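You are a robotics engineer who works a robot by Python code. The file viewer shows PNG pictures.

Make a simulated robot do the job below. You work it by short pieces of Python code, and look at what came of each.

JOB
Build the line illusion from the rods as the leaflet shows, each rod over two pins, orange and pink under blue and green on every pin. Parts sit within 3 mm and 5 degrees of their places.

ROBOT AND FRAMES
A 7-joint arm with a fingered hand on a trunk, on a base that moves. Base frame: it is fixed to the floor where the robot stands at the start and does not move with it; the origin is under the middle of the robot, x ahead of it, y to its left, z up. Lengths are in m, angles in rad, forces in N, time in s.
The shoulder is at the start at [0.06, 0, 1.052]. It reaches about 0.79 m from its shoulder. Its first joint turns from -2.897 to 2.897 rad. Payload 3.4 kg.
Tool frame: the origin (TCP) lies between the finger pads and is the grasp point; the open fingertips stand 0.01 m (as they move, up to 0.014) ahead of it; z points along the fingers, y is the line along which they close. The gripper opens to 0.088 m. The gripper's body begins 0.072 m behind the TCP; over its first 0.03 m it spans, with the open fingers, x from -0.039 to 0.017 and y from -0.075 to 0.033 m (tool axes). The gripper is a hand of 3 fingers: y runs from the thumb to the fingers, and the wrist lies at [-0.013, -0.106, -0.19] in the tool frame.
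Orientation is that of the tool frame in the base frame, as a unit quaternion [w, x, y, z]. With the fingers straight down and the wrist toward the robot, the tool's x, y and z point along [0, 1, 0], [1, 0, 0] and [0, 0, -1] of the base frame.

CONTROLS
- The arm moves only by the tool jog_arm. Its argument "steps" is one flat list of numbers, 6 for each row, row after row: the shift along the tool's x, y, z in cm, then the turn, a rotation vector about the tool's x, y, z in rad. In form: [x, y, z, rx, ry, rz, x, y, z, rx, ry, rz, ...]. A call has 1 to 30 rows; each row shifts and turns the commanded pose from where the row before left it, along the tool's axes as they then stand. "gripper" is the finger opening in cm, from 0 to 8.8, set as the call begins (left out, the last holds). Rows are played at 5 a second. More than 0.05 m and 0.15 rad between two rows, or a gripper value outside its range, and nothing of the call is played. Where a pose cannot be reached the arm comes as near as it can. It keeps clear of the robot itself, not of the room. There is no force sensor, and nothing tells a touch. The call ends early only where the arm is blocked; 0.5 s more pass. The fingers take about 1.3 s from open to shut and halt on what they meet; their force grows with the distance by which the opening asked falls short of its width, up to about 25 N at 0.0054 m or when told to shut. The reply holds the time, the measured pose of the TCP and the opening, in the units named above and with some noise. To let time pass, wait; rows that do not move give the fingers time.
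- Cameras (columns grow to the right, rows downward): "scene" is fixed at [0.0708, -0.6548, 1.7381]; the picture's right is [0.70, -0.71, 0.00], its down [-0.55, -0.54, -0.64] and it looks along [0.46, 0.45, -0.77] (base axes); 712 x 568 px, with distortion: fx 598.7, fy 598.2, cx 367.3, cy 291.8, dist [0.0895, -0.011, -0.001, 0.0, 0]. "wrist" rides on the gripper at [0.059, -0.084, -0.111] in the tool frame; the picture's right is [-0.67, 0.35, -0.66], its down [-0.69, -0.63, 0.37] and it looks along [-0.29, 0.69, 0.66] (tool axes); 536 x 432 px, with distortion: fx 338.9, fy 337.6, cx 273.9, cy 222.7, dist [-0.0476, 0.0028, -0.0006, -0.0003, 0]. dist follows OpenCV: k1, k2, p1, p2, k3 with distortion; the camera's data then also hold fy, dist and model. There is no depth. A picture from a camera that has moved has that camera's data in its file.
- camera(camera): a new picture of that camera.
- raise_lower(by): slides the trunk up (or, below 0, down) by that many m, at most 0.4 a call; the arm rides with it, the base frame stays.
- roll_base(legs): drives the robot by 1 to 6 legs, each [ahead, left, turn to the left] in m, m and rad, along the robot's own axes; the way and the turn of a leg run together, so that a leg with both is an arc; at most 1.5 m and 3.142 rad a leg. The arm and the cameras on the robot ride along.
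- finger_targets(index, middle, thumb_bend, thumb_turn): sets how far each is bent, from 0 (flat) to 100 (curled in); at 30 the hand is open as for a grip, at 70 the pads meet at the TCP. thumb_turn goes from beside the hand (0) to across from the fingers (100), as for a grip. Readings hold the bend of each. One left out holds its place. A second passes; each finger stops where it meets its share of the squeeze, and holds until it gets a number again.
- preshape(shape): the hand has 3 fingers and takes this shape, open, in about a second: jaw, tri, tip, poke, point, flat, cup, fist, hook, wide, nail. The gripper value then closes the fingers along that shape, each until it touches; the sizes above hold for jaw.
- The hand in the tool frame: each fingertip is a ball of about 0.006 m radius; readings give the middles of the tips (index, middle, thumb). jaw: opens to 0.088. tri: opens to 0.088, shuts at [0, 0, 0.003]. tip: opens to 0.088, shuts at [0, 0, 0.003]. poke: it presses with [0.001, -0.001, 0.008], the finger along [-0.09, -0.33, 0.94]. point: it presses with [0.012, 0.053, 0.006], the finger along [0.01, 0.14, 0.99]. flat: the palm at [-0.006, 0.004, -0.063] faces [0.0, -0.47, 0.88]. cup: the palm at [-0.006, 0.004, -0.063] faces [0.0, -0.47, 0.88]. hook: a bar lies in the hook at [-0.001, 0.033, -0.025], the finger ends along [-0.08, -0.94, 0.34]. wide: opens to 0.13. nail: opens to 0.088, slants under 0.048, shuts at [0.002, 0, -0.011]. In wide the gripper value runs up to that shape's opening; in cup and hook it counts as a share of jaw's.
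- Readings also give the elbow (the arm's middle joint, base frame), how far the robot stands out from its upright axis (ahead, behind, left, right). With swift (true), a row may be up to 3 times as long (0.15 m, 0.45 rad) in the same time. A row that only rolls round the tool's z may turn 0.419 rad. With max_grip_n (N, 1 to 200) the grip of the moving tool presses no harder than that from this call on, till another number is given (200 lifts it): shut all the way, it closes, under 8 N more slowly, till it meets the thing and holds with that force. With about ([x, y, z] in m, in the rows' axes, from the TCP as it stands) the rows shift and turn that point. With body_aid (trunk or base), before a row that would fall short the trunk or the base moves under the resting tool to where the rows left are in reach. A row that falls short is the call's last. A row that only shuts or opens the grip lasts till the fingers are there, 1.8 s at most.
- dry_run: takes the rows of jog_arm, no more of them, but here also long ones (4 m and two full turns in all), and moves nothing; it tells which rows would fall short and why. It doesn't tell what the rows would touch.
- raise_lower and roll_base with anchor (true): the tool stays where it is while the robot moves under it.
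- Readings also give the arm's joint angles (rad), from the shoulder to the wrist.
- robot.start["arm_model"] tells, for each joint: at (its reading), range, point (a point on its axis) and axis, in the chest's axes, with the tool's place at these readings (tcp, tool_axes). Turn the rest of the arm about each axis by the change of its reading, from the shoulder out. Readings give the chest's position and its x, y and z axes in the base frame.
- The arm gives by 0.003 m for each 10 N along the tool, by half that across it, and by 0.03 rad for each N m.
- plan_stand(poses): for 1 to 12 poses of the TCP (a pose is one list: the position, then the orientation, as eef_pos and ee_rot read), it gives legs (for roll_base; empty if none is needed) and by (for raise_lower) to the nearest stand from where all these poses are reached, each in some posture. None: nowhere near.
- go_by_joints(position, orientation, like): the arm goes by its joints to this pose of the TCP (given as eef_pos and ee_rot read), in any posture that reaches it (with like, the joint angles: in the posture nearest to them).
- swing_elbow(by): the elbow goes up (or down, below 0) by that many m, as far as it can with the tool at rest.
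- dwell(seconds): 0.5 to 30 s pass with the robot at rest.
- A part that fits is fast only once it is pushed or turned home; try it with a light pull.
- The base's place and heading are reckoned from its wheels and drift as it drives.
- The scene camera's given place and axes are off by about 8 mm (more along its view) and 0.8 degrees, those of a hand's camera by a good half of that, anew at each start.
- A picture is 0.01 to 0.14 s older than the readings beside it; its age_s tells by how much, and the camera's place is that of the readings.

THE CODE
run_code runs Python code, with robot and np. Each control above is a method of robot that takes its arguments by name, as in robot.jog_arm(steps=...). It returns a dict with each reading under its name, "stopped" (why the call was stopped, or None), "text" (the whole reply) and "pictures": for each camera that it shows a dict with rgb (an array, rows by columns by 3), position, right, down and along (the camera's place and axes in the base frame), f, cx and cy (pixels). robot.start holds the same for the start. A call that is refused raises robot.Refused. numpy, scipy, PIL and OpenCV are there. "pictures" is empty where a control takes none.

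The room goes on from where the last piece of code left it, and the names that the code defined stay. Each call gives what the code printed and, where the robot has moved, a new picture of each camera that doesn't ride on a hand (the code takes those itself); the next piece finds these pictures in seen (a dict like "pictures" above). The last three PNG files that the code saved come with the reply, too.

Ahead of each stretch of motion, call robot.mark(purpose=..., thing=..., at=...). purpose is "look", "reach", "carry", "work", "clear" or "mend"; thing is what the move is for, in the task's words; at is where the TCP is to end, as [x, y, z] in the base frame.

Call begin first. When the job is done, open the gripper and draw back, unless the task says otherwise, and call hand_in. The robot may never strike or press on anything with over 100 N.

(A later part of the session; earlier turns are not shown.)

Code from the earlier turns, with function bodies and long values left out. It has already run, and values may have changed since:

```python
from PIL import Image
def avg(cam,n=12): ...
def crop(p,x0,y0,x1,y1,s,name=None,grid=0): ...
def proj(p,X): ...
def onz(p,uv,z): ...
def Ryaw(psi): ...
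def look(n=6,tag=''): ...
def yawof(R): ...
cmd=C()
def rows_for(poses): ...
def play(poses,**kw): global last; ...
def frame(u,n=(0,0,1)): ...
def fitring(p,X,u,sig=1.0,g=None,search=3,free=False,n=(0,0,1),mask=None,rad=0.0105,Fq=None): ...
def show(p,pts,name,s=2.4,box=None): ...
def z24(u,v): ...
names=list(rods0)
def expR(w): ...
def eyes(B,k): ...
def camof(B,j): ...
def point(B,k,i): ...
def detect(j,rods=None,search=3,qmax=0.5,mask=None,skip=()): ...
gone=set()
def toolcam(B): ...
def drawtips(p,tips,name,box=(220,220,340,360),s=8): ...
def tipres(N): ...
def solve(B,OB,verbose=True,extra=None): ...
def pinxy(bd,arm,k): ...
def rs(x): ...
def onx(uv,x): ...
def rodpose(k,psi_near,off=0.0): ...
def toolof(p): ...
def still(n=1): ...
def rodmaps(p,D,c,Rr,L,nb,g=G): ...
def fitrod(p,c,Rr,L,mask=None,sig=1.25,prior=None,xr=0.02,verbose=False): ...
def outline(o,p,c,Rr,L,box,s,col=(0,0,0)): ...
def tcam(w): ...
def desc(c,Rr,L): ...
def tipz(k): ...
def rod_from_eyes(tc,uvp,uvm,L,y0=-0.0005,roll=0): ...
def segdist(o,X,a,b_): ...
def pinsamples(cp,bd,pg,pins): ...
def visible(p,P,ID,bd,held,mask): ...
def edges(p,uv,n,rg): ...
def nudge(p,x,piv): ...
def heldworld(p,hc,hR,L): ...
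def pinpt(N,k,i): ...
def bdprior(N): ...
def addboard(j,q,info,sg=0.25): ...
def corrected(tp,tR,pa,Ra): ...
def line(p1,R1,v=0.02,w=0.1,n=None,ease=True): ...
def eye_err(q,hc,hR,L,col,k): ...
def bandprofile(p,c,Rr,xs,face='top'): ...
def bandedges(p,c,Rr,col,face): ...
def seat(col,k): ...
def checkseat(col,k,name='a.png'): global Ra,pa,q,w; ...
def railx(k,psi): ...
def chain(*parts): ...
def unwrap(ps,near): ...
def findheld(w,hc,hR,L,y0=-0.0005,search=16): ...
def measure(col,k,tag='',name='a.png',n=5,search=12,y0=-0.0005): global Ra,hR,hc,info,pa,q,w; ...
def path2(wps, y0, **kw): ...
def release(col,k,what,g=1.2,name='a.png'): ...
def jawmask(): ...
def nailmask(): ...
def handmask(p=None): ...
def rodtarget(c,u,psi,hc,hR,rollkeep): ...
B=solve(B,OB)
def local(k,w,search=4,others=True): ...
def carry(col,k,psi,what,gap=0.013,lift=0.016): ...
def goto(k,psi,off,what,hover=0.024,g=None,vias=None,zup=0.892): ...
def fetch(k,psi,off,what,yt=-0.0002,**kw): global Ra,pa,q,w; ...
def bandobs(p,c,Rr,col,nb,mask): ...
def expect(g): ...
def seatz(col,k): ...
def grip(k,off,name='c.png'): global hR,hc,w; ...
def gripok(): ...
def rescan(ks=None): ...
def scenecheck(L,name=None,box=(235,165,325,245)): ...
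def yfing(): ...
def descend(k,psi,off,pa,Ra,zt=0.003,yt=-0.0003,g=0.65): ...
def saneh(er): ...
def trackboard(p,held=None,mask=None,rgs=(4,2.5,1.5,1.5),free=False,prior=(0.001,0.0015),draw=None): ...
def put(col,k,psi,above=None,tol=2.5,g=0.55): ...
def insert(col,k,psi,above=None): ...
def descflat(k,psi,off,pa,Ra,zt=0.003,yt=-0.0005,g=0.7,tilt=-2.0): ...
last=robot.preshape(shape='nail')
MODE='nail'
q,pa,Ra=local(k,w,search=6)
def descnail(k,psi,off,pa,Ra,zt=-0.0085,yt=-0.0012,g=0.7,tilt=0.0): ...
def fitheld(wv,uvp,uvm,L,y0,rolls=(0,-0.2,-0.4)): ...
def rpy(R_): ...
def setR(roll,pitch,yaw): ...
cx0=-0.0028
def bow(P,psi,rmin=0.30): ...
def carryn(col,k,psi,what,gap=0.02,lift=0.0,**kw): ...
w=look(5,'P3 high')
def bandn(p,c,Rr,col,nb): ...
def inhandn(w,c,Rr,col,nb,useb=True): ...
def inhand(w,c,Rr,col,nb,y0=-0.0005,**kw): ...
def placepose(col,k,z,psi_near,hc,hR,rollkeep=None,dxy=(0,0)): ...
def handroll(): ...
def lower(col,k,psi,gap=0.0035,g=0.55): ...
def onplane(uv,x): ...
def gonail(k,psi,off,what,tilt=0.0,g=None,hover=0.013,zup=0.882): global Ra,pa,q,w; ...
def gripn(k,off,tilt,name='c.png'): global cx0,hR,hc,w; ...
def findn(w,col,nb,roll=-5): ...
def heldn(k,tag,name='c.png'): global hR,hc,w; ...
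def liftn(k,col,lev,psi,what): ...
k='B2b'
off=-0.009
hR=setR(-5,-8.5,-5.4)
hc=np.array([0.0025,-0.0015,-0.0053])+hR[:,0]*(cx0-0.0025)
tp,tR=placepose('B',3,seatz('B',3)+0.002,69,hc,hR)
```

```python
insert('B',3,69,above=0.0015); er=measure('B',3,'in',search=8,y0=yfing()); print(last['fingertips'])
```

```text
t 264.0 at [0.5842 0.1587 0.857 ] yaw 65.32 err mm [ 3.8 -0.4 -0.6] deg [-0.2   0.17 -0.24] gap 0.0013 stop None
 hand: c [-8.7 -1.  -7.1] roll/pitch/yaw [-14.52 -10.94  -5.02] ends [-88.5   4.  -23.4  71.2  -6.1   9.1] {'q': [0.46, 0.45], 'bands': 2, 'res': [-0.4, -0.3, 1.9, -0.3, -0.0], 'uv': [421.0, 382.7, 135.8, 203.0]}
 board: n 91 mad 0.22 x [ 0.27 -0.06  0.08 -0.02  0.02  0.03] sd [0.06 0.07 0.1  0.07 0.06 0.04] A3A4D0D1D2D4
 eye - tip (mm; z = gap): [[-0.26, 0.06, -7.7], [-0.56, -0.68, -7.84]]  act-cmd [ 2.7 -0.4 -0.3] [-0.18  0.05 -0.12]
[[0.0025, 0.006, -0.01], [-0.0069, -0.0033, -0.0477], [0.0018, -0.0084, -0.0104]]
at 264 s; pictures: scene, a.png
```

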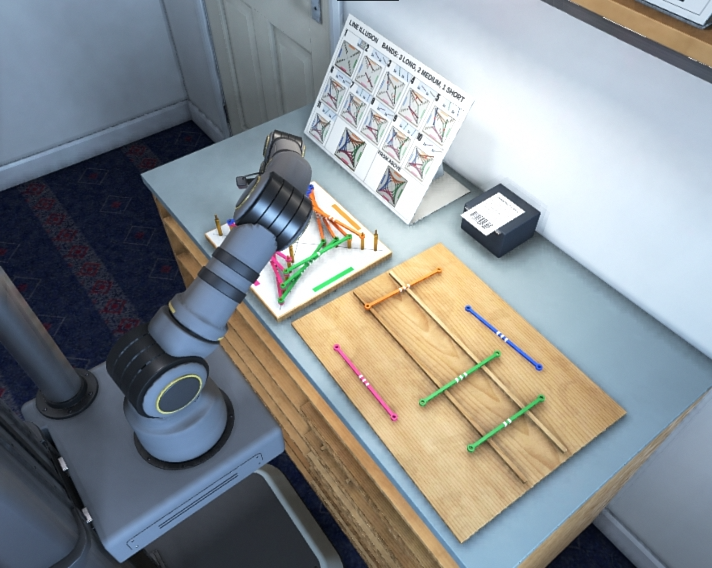

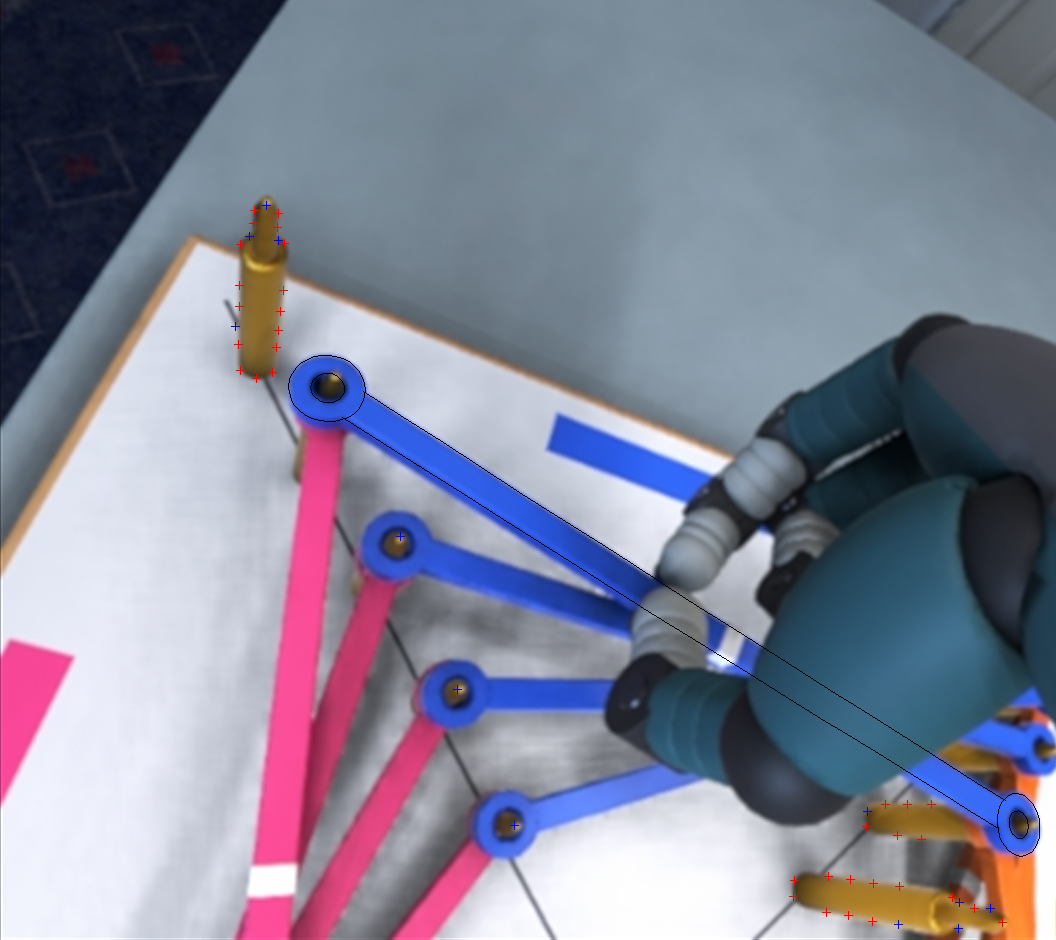

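```python
release('B',3,'medium blue rod',g=1.3,name='b.png'); rescan(); print(railx('G2b',-99))
```

```text
t 265.3 at [0.584  0.1588 0.8571] yaw 65.32 err mm [ 3.6 -0.3 -0.5] deg [-0.08  0.14 -0.25] gap 0.0125 stop None
 seat: eye offsets across the sight, mm [([-0.5, -0.4], 0.46), ([0.8, 0.4], 0.49)] board n 92 mad 0.26
O3a hidden; G3a 0.3; G2b 0.6; P3b 0.3; B3a 0.2; 
[-47, 44]
at 265 s; pictures: scene, b.png
```

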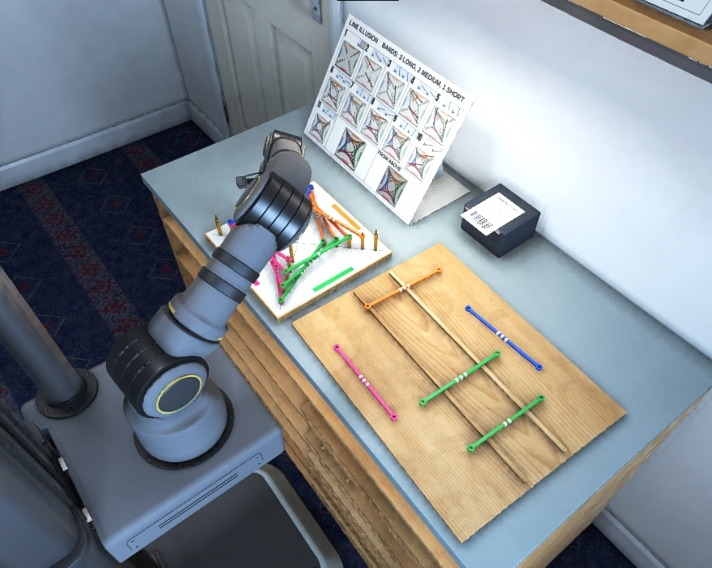

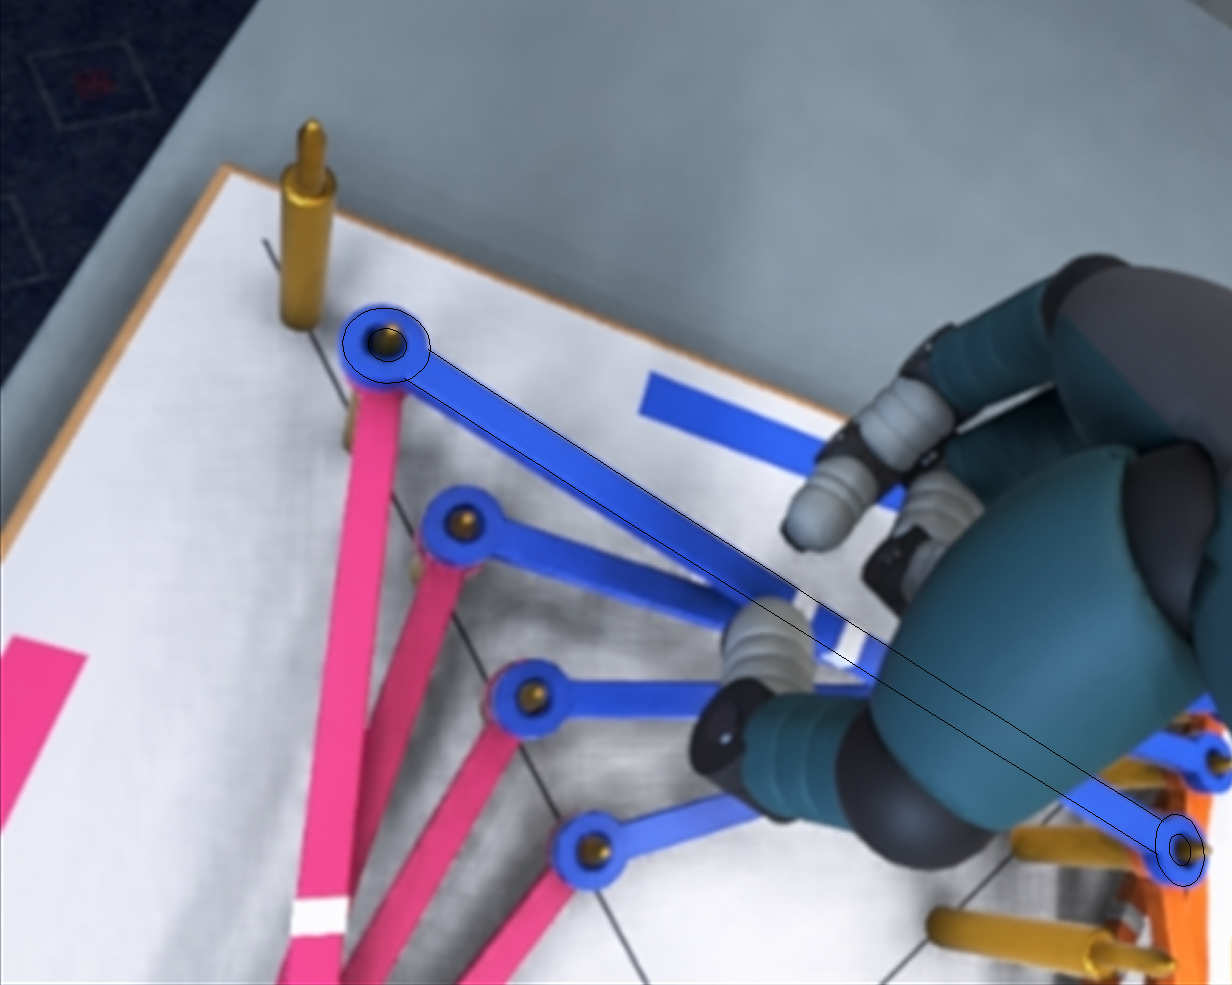

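```python
def switch(shape,k,psi,off,what,g,hover,tilt=0.0,zup=0.906):
    """lift clear of the pins, take the shape, and close to the opening on the way to the rod"""
    global last,MODE,w,q,pa,Ra
    c,ps=rodpose(k,psi,off); p0=cmd.p.copy(); y0=unwrap(yawof(cmd.R),cmd.psi); robot.mark(purpose='reach',thing=what,at=[float(x) for x in c+[0,0,0.003 if shape=='jaw' else -0.008]])
    d=c-p0; d[2]=0; D=np.linalg.norm(d); zup=max(zup,p0[2]+0.03); zc=zup+0.006; Re=Ryaw(ps)@expR([np.radians(tilt),0,0]); up=zup-p0[2]
    wp=[(bow(np.r_[(p0+d*a)[:2],z],y0+(ps-y0)*a),y0+(ps-y0)*a) for a,z in((0.27,zc),(0.5,zc),(0.7,zc-0.008))]+[(np.r_[(c-d*0.03/D)[:2],c[2]+hover+0.036],ps-(ps-y0)*0.07),(c+[0,0,hover],ps)]
    a_=[(p0+[0,0,up*f],cmd.R.copy()) for f in (0.3,0.72,1.0)]; ps_=chain(lambda:a_,lambda:path2(wp,y0,w=0.14,R_end=Re))
    t=robot.dry_run(steps=rows_for(ps_[1::2]+ps_[-1:]))['text']
    if 'every row is in reach' not in t: print(t); raise RuntimeError('reach')
    play(ps_[:3]); last=robot.preshape(shape=shape); MODE=shape
    play(ps_[3:],gripper=g); cmd.psi=ps
    w=look(4,'hover '+k); q,pa,Ra=local(k,w,search=6); print(last['fingertips'])
    show(q,[(u_,(0,0,0)) for kk in names if kk not in gone for u_ in proj(q,eyes(B,kk))],'c.png',1.7)
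switch('jaw','G2b',-99,0.007,'medium green rod',1.2,0.024)
```

```text
t 266.4 at [0.5829 0.1587 0.9052] yaw 65.32 err mm [ 2.5 -0.4 -0.8] deg [-0.08  0.14 -0.25] gap 0.0134 stop None
t 273.0 at [ 0.5722 -0.4962  0.8411] yaw -99.98 err mm [ 3.9 -0.2 -1.8] deg [ 0.02  0.23 -0.21] gap 0.0111 stop None
 local: [(('G2b', 0), [0.0, -0.1]), (('G2b', 1), [-0.0, 0.1])] 2 rod in tool [-76.7  -0.4  23.4  86.5  -0.7  22.1] act-cmd [ 2.2 -0.9 -1.2]
[[0.0055, 0.0124, 0.0033], [-0.0094, 0.0126, 0.0033], [-0.0001, -0.0131, 0.0034]]
at 273 s; pictures: scene, c.png
```

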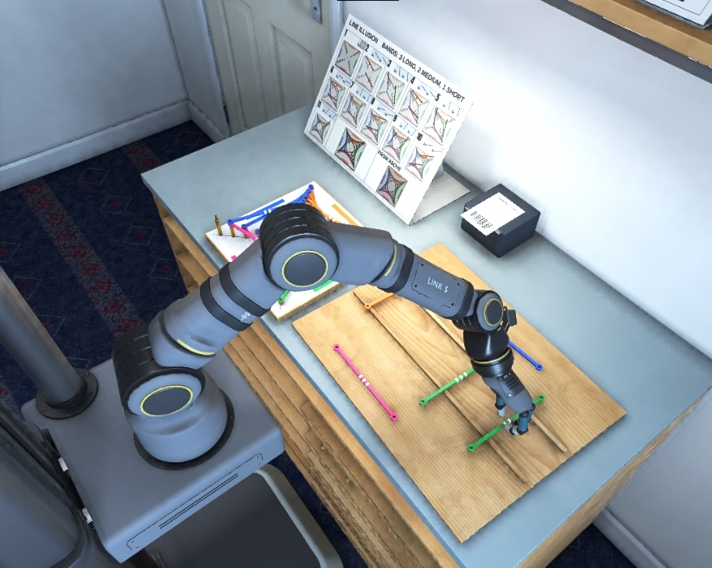

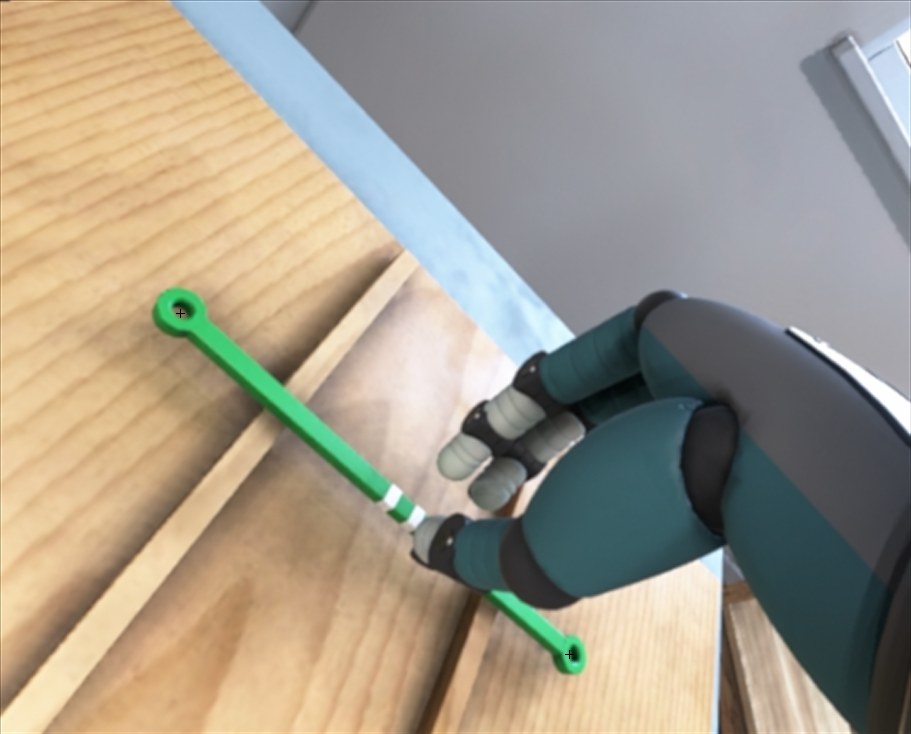

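```python
descend('G2b',-99,0.007,pa,Ra,zt=0.003,yt=-0.0003,g=0.7)
grip('G2b',0.007); gripok()
```

```text
t 274.1 at [ 0.5679 -0.4948  0.8218] yaw -99.98 err mm [ 1.5  0.7 -0.9] deg [ 0.02  0.22 -0.31] gap 0.0111 stop None
t 275.2 at [ 0.5678 -0.4945  0.8215] yaw -99.98 err mm [ 1.4  1.  -1.2] deg [ 0.02  0.22 -0.31] gap 0.0009 stop None
 grip: c [ 7.5 -1.3  2.6] roll/pitch/yaw [ 6.46  0.7  -2.75] ends [-74.    2.6   3.8  89.1  -5.1   1.4] {'q': [0.22, 0.16], 'bands': 3, 'res': [1.6, -0.5, 0.9, -0.2, -0.8], 'uv': [360.4, 374.7, 109.1, 161.3]} [[0.0052, 0.006, 0.0037], [-0.0092, 0.0071, 0.0028], [0.0, -0.0069, 0.0018]]
at 275 s; pictures: scene, c.png
```

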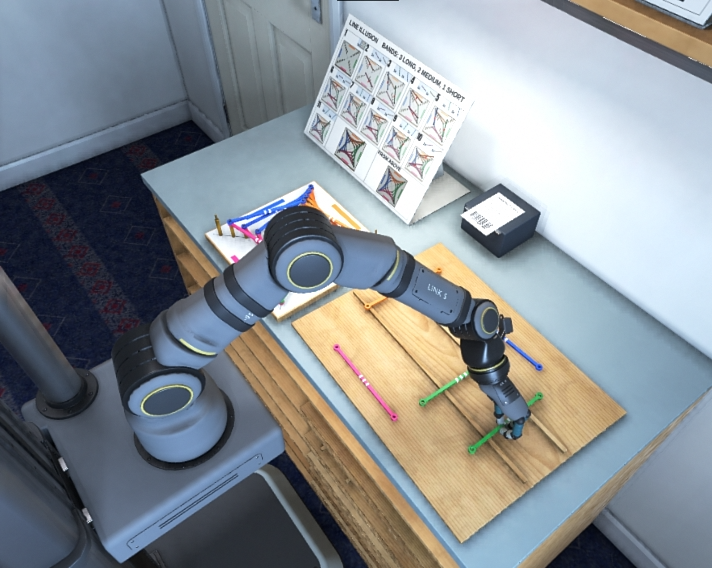

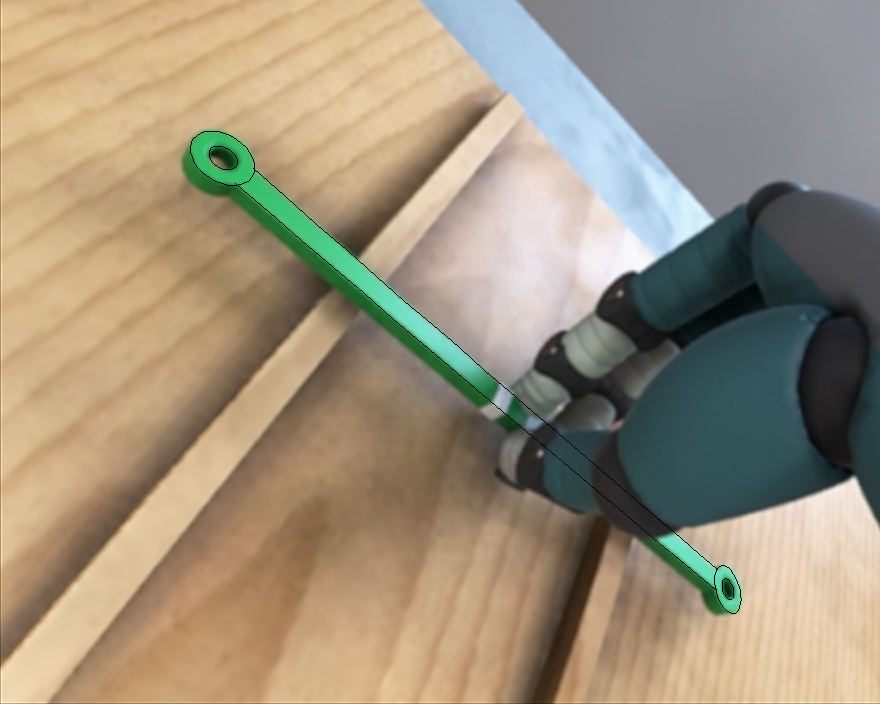

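```python
carry('G',3,-111,'medium green rod',gap=0.013)
er=measure('G',3,'high',search=16,y0=yfing()); saneh(er)
```

```text
t 280.0 at [ 0.6075 -0.006   0.8853] yaw -114.12 err mm [ 2.9 -0.8 -0.9] deg [-0.21  0.1  -0.21] gap 0.0 stop None
 hand: c [ 8.7 -1.7  3.1] roll/pitch/yaw [ 2.6  -0.07 -2.9 ] ends [-72.8   2.5   3.1  90.3  -5.8   3.1] {'q': [0.47, 0.24], 'bands': 3, 'res': [0.2, -0.2, -0.3, 0.4, -0.4], 'uv': [360.1, 373.5, 104.0, 162.2]}
 board: n 133 mad 0.30 x [-0.45  0.34  0.46  0.06 -0.02  0.04] sd [0.06 0.08 0.1  0.07 0.05 0.04] B0B1B2B3B4C2C3C4
 eye - tip (mm; z = gap): [[2.99, -2.18, 13.6], [3.01, -2.1, 10.91]]  act-cmd [ 1.7 -2.  -0.2] [ 0.05  0.07 -0.17]
at 280 s; pictures: scene, a.png
```

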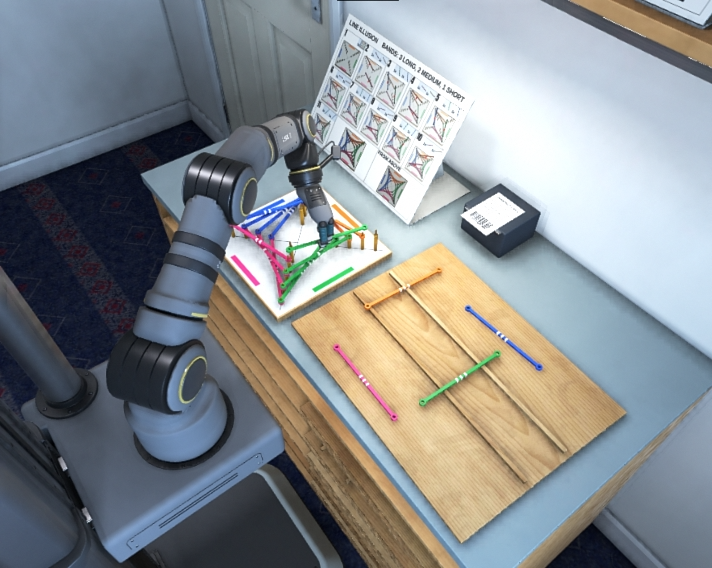

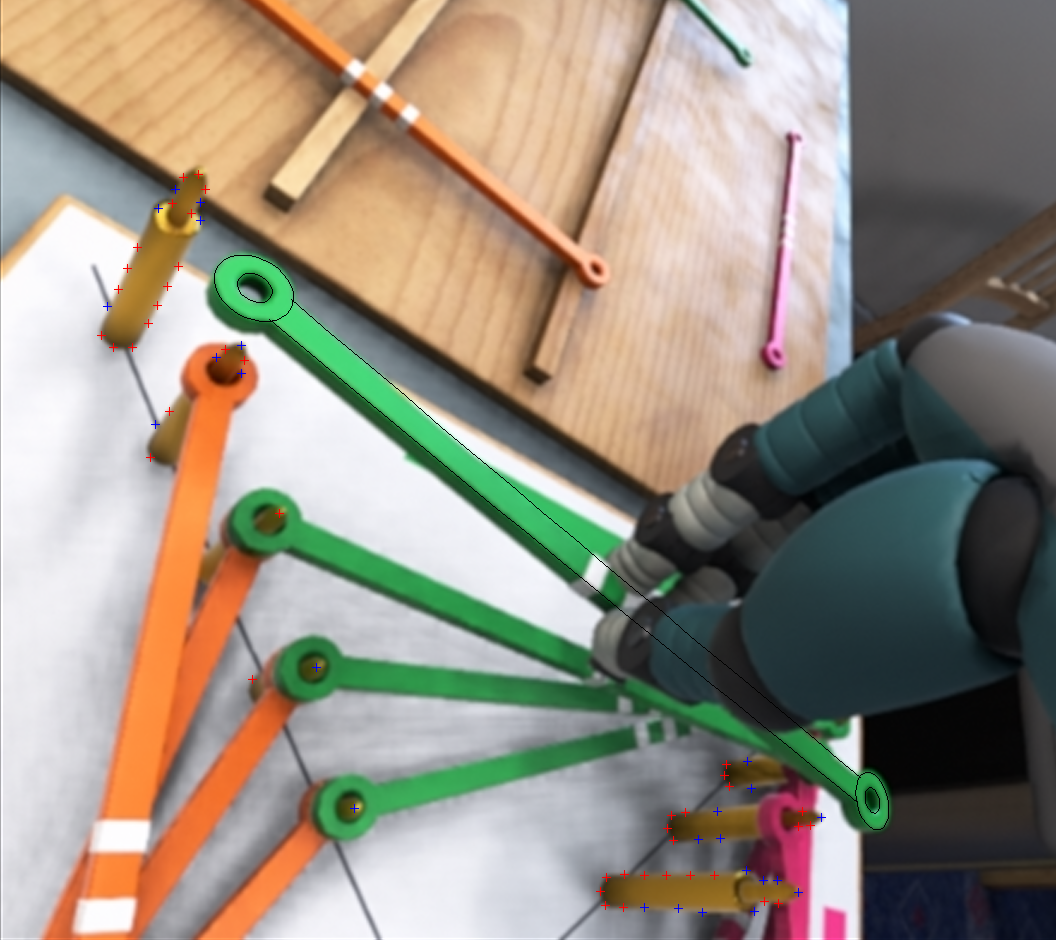

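```python
ok=put('G',3,-111,g=0.7); print(ok)
```

```text
t 280.9 at [ 0.604  -0.0044  0.8777] yaw -114.13 err mm [ 2.3 -0.9  0.5] deg [ 0.06  0.17 -0.16] gap 0.0 stop None
 hand: c [ 8.7 -1.3  3.2] roll/pitch/yaw [ 2.87  0.29 -1.82] ends [-72.9   1.2   3.7  90.3  -3.9   2.8] {'q': [0.54, 0.45], 'bands': 3, 'res': [-0.3, -0.1, 0.0, 0.3, -0.3], 'uv': [358.9, 375.8, 107.5, 159.2]}
 board: n 125 mad 0.27 x [ 0.26  0.99 -0.37  0.08 -0.07  0.02] sd [0.06 0.06 0.09 0.06 0.05 0.04] B0B1B2B3B4C2C3C4
 eye - tip (mm; z = gap): [[0.89, 0.52, 3.62], [-0.19, -2.23, 3.83]]  act-cmd [ 2.1 -2.1  0.3] [ 0.17  0.28 -0.1 ]
[[0.0051, 0.0056, 0.0038], [-0.0092, 0.0071, 0.0028], [0.0011, -0.0085, 0.0026]]
OFF - not inserting
False
at 281 s; pictures: scene, b.png
```

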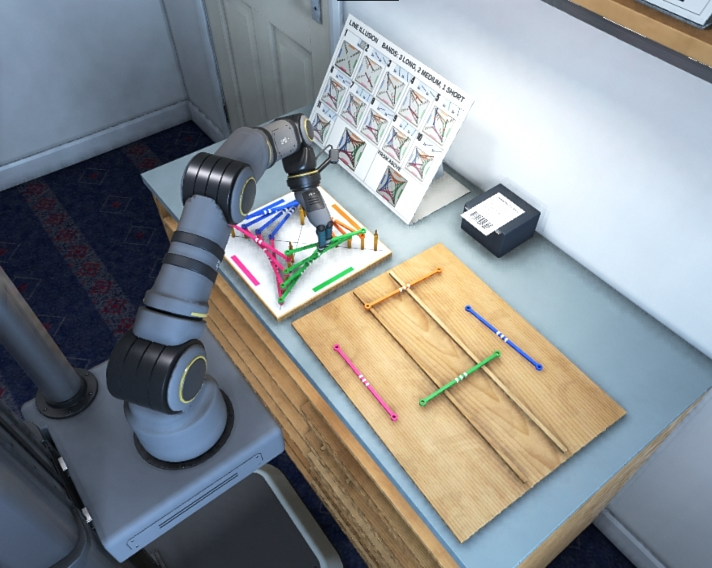

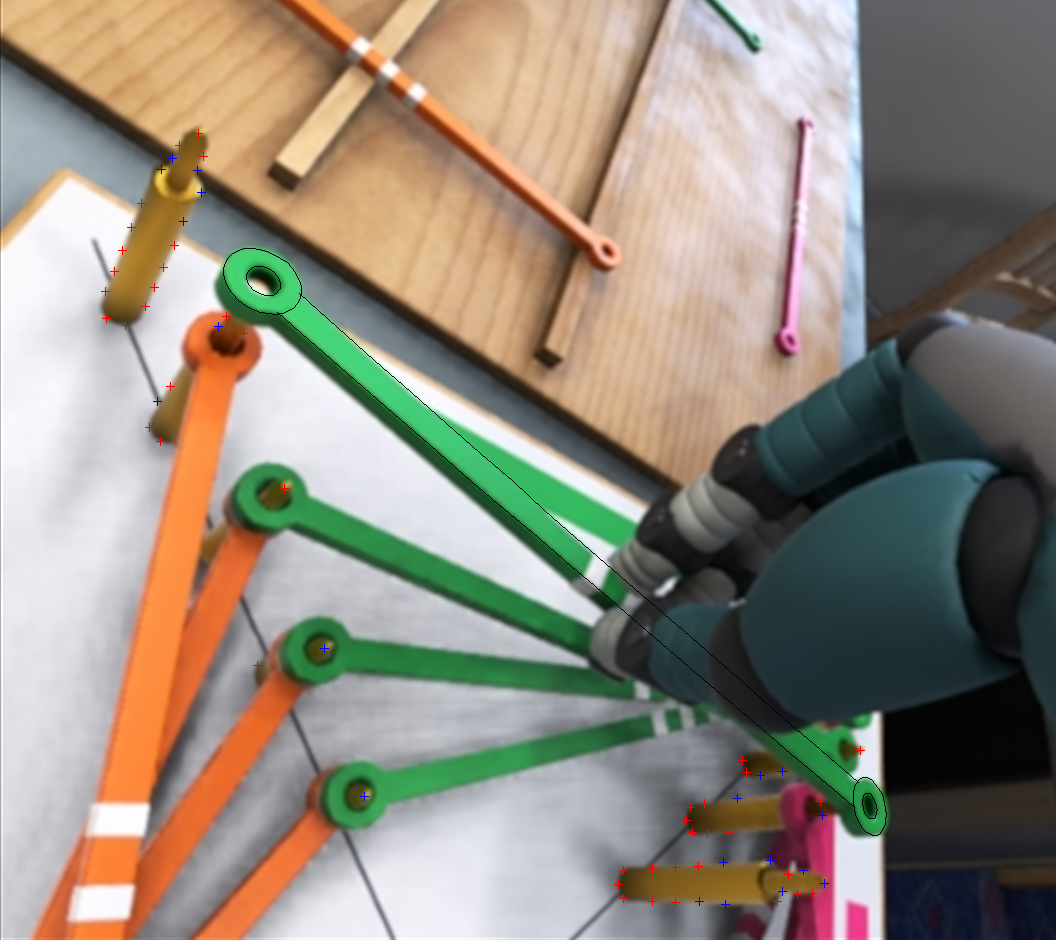

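```python
insert('G',3,-111); er=measure('G',3,'in',search=8,y0=yfing()); print(last['fingertips'])
```

```text
t 282.0 at [ 0.6041 -0.0047  0.8668] yaw -113.54 err mm [ 2.6 -1.8  0.3] deg [-0.03  0.3  -0.26] gap 0.0 stop None
 hand: c [ 8.8 -1.6  3.3] roll/pitch/yaw [ 4.13 -0.52 -2.47] ends [-72.8   2.    2.6  90.4  -5.1   3.9] {'q': [0.38, 0.41], 'bands': 3, 'res': [-0.9, -0.3, 0.1, 0.5, -0.4], 'uv': [360.6, 374.3, 104.4, 162.1]}
 board: n 112 mad 0.26 x [-0.52  0.64  0.55 -0.   -0.01 -0.06] sd [0.06 0.06 0.08 0.06 0.05 0.04] B0B1B2B3B4C2C3C4
 eye - tip (mm; z = gap): [[-0.45, 0.46, -6.26], [-0.33, 0.78, -8.04]]  act-cmd [ 1.4 -1.5  0.2] [ 0.1   0.24 -0.29]
[[0.0051, 0.0056, 0.0038], [-0.0092, 0.0071, 0.0028], [0.0011, -0.0085, 0.0026]]
at 282 s; pictures: scene, a.png
```

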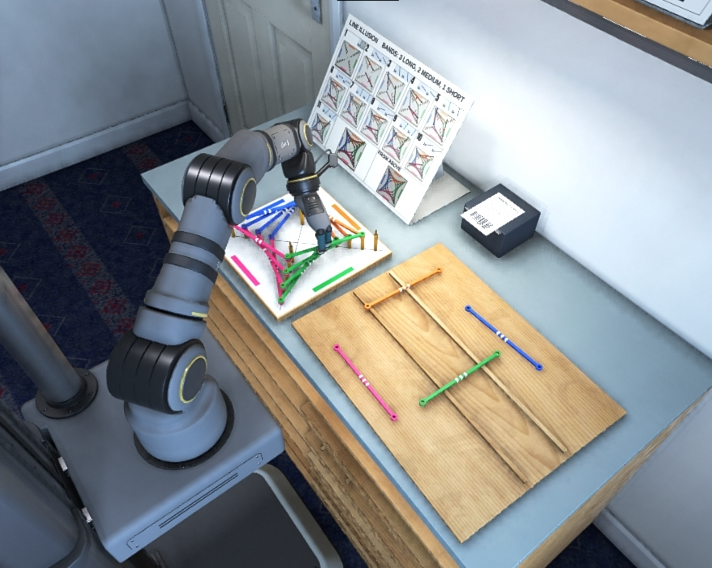

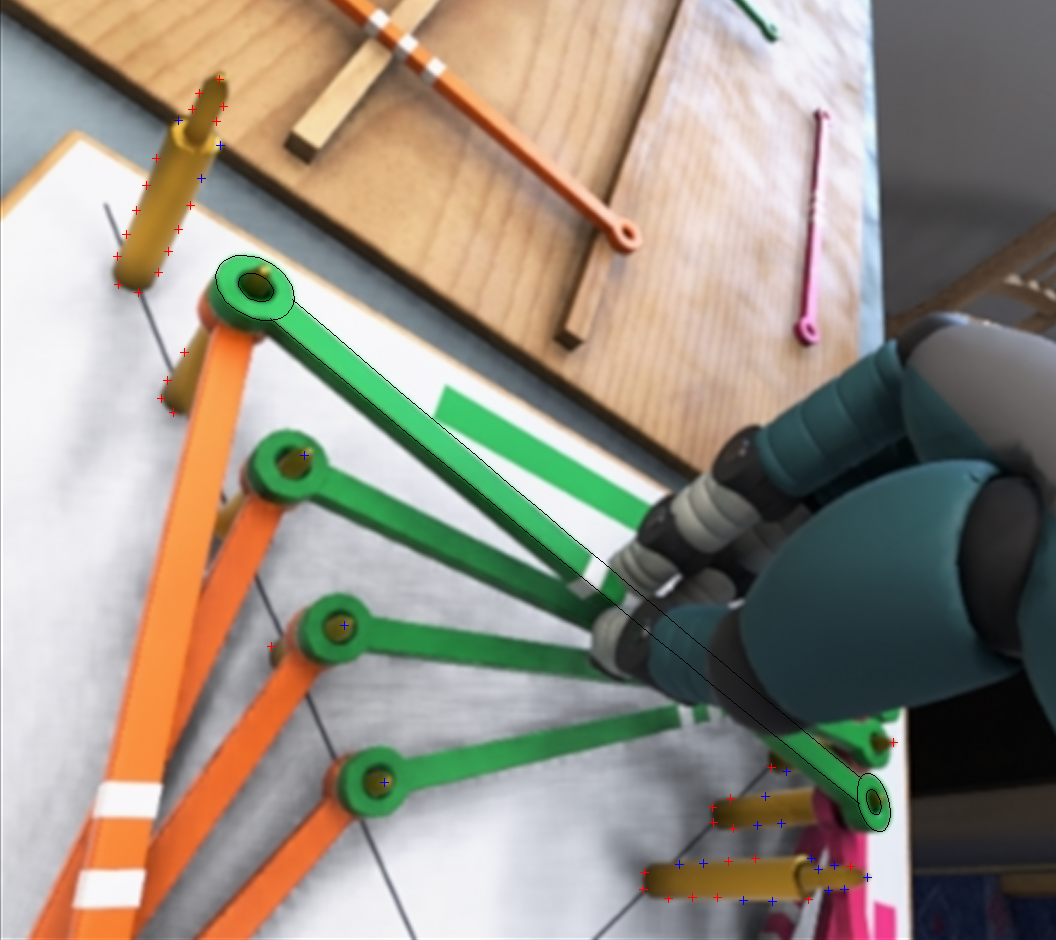

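```python
release('G',3,'medium green rod',name='b.png')
e=eyes(B,'O3a'); print(e)
Sn=avg('scene',12); Sx=camof(B,'S'); Sx['rgb']=Sn['rgb']
fs=[fitring(Sx,e[i],e[1-i]-e[i],sig=0.9,search=3) for i in(0,1)]; X=np.array([onz(Sx,fs[i]['uv'],e[i,2])[0] for i in(0,1)]); print(X.round(4),[round(f_['q'],2) for f_ in fs],np.linalg.norm(X[1]-X[0]),B['L'])
f_=fitring(q,e[0],e[1]-e[0],sig=1.25,search=5); print('wrist near eye',onz(q,f_['uv'],e[0,2]).round(4),round(f_['q'],2))
box=(352,255,452,320); o=crop(Sx,*box,11); outline(o,Sx,X.mean(0),frame(X[1]-X[0]),B['L'][2],box,11,(0,0,0)); Image.fromarray(o).save('a.png')
print(railx('O3a',-100))
```

```text
t 283.4 at [ 0.604  -0.0045  0.8667] yaw -113.54 err mm [ 2.5 -1.6  0.2] deg [-0.03  0.3  -0.26] gap 0.0131 stop None
 seat: eye offsets across the sight, mm [([0.5, -0.0], 0.43), ([1.2, 0.7], 0.45)] board n 117 mad 0.33
[[ 0.584  -0.1579  0.819 ]
 [ 0.7583 -0.1892  0.8188]]
[[ 0.5831 -0.1565  0.819 ]
 [ 0.7569 -0.1925  0.8188]] [0.72, 0.54] 0.1775391202941348 [0.1584 0.1633 0.1771]
wrist near eye [[ 0.5851 -0.1542  0.819 ]] 0.33
[-86, 5]
at 283 s; pictures: scene, b.png, a.png
```

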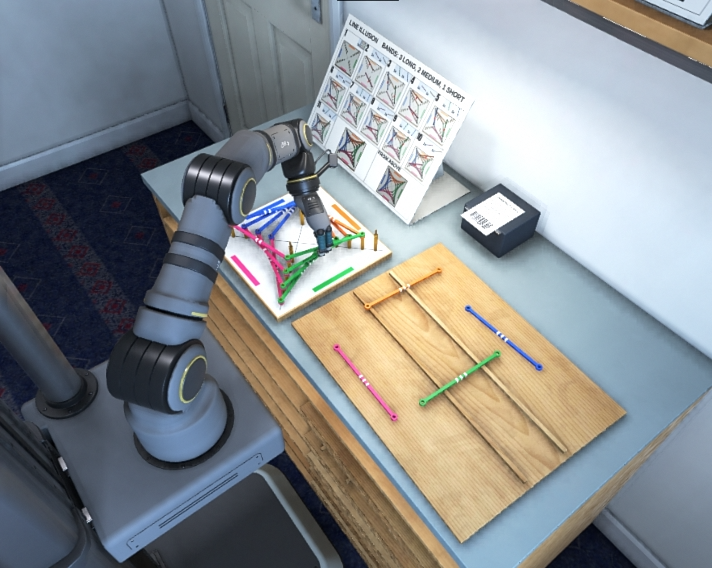

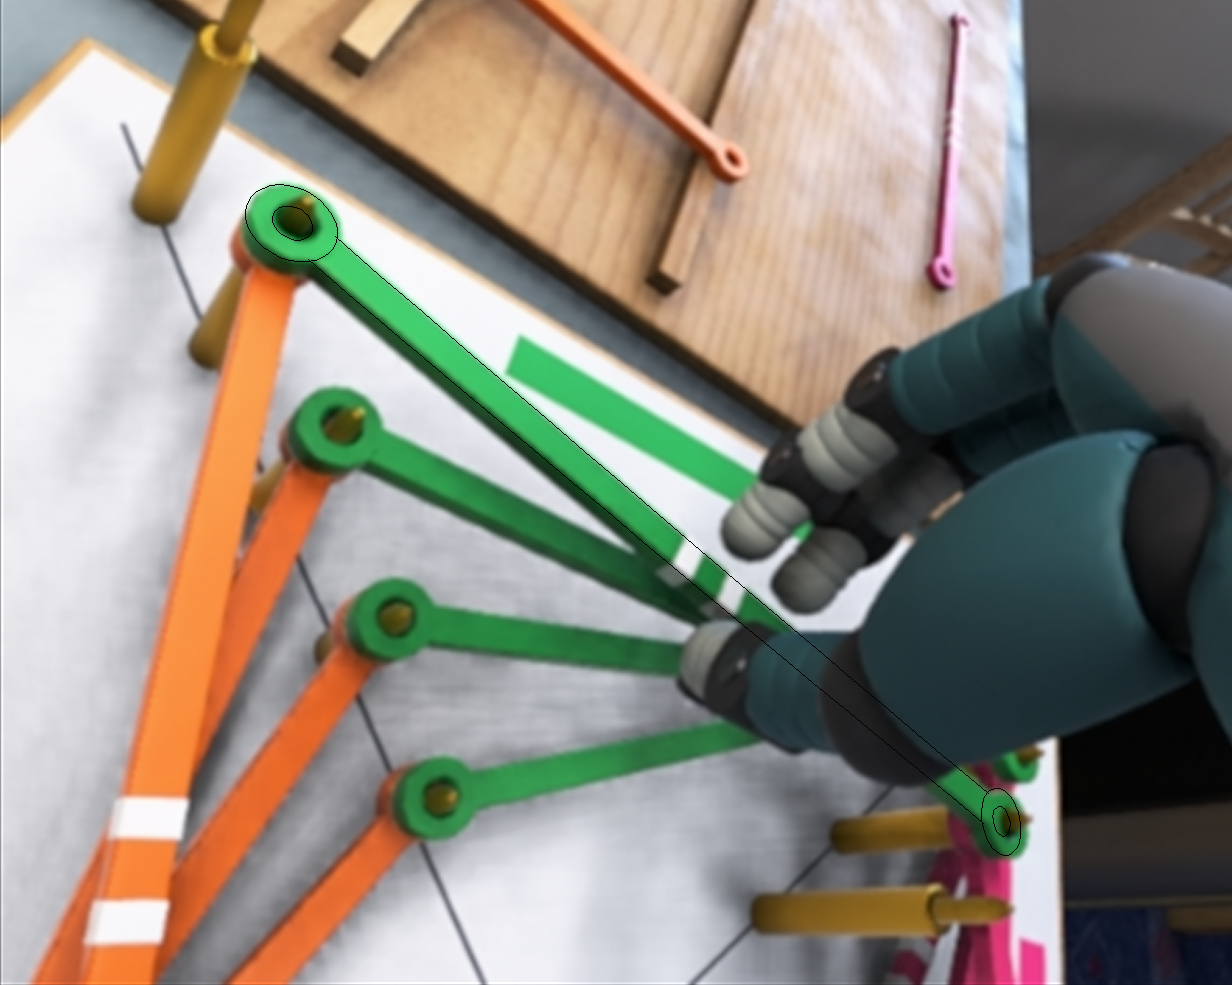

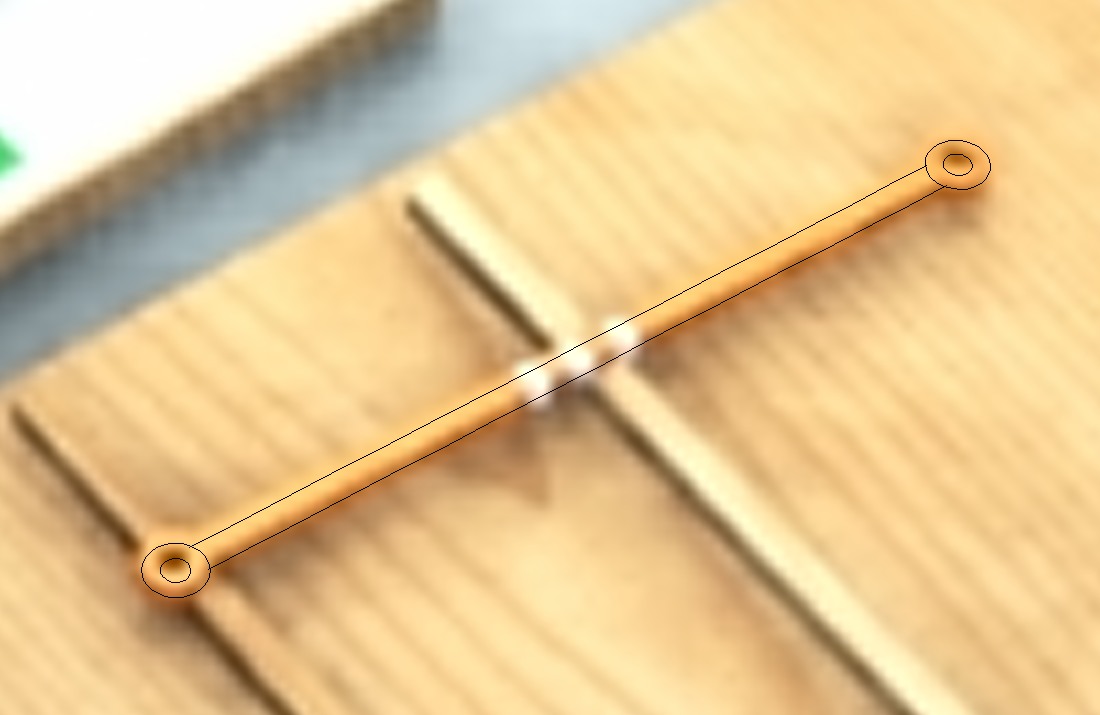

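```python
a_,b_=np.array([0.5843,-0.155]),np.array([0.7573,-0.1925]); d=b_-a_
B['rod']['O3a']=np.r_[(a_+b_)/2,np.arctan2(d[1],d[0]),B['rod']['O3a'][3:]]; print(eyes(B,'O3a'),railx('O3a',-100))
c,ps=rodpose('O3a',-102,0.015); p0=cmd.p.copy(); d=c-p0; d[2]=0
fetch('O3a',-102,0.015,'long orange rod',zup=0.888,vias=[(np.r_[(p0+d*0.4)[:2],0.896],-109),(np.r_[(p0+d*0.85)[:2],0.87],-103)])
```

```text
[[ 0.5843 -0.155   0.819 ]
 [ 0.7573 -0.1925  0.8188]] [-86, 5]
t 285.5 at [ 0.6604 -0.1713  0.8428] yaw -102.52 err mm [ 4.3 -0.7 -0.1] deg [ 0.    0.   -0.29] gap 0.0133 stop None
 local: [(('O3a', 0), [0.1, -0.0]), (('O3a', 1), [0.0, -0.0])] 4 rod in tool [-76.   -0.2  24.7 101.1  -1.1  24.6] act-cmd [ 2.3 -1.2  0.6]
[[0.0059, 0.0109, 0.0031], [-0.009, 0.012, 0.0041], [0.0006, -0.0126, 0.0026]]
at 286 s; pictures: scene, c.png
```

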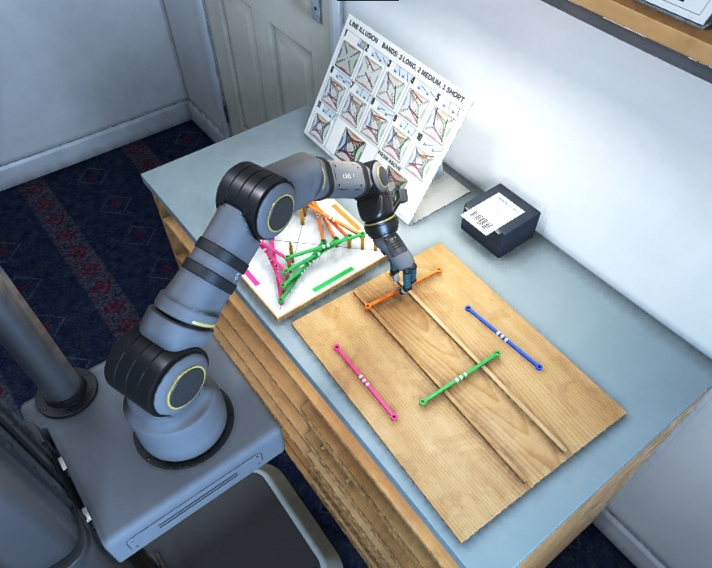

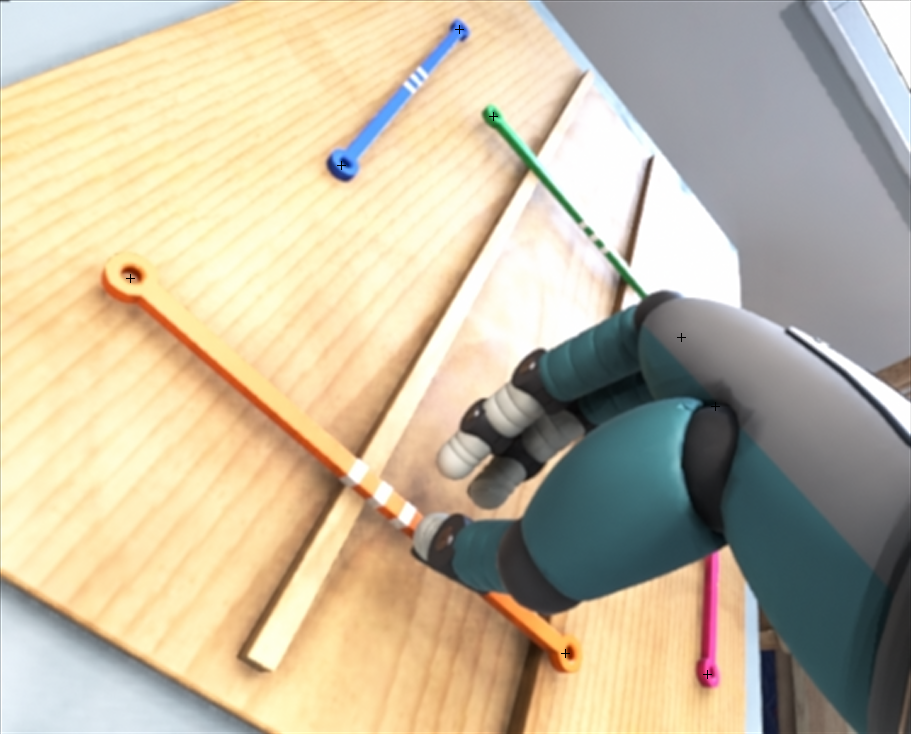

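```python
descend('O3a',-102,0.015,pa,Ra,zt=0.003,yt=-0.0003,g=0.75)
grip('O3a',0.015); gripok()
```

```text
t 286.6 at [ 0.6568 -0.1711  0.8215] yaw -102.05 err mm [ 2.7 -1.2  0.2] deg [-0.13 -0.06 -0.06] gap 0.0133 stop None
t 287.9 at [ 0.657  -0.1706  0.8213] yaw -102.05 err mm [ 2.9 -0.7 -0. ] deg [-0.03 -0.18 -0.06] gap 0.0027 stop None
 grip: c [14.4 -1.   1.7] roll/pitch/yaw [3.6  0.01 1.95] ends [-74.1  -4.    1.7 102.9   2.    1.8] {'q': [0.35, 0.32], 'bands': 5, 'res': [1.7, -1.2, 0.1, 0.3, -0.1, -0.1, -0.4], 'uv': [361.6, 385.9, 93.5, 127.5]} [[0.0039, 0.0061, 0.0036], [-0.0105, 0.0062, 0.0033], [-0.0003, -0.0078, 0.0019]]
at 288 s; pictures: scene, c.png
```

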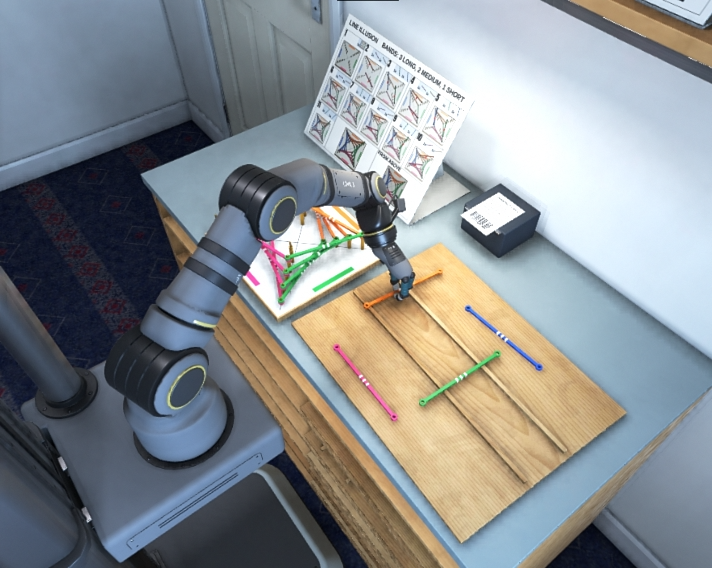

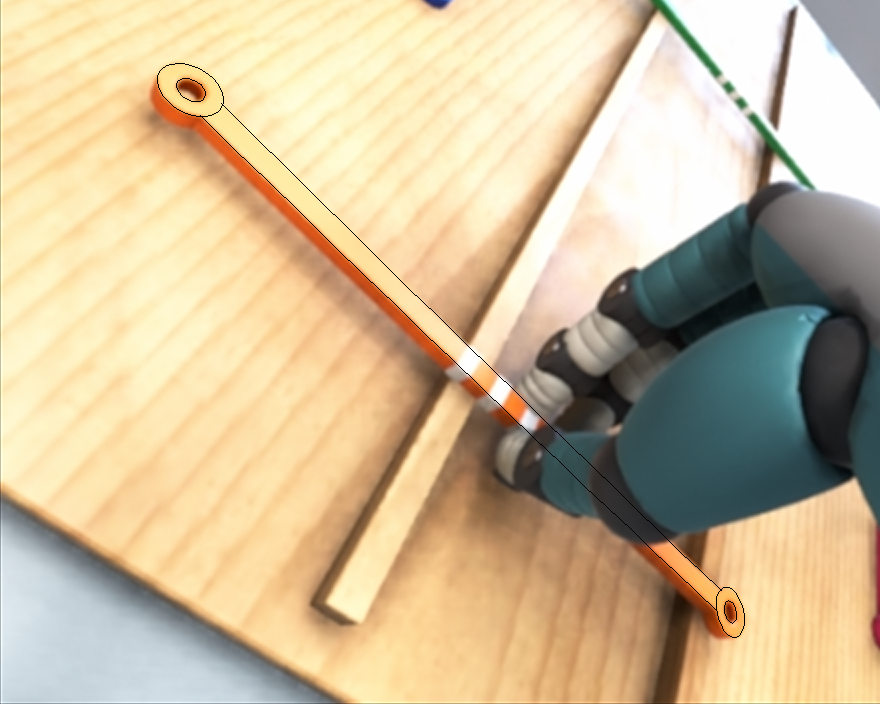

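```python
carry('O',4,19,'long orange rod',gap=0.013)
er=measure('O',4,'high',search=18,y0=yfing()); saneh(er)
```

```text
t 292.5 at [0.6838 0.01   0.8961] yaw 21.35 err mm [ 1.8 -1.7  0.3] deg [ 0.05 -0.08  0.01] gap 0.0026 stop None
 hand: c [14.8 -1.9  1.3] roll/pitch/yaw [-4.51  0.95  0.04] ends [-73.7  -1.9   2.7 103.3  -1.9  -0.2] {'q': [0.39, 0.32], 'bands': 5, 'res': [-2.3, -1.1, 0.4, 0.2, -0.4, 0.1, -0.1], 'uv': [360.2, 382.0, 86.7, 128.1]}
 board: n 101 mad 0.24 x [-0.94 -1.09  0.02 -0.04  0.   -0.04] sd [0.08 0.1  0.12 0.07 0.07 0.04] A0A2A3A4B0B1B2B3B4
 eye - tip (mm; z = gap): [[4.25, -0.5, 12.23], [-1.56, -2.68, 15.17]]  act-cmd [ 2.4 -1.6  0.2] [ 0.01 -0.18  0.06]
at 292 s; pictures: scene, a.png
```

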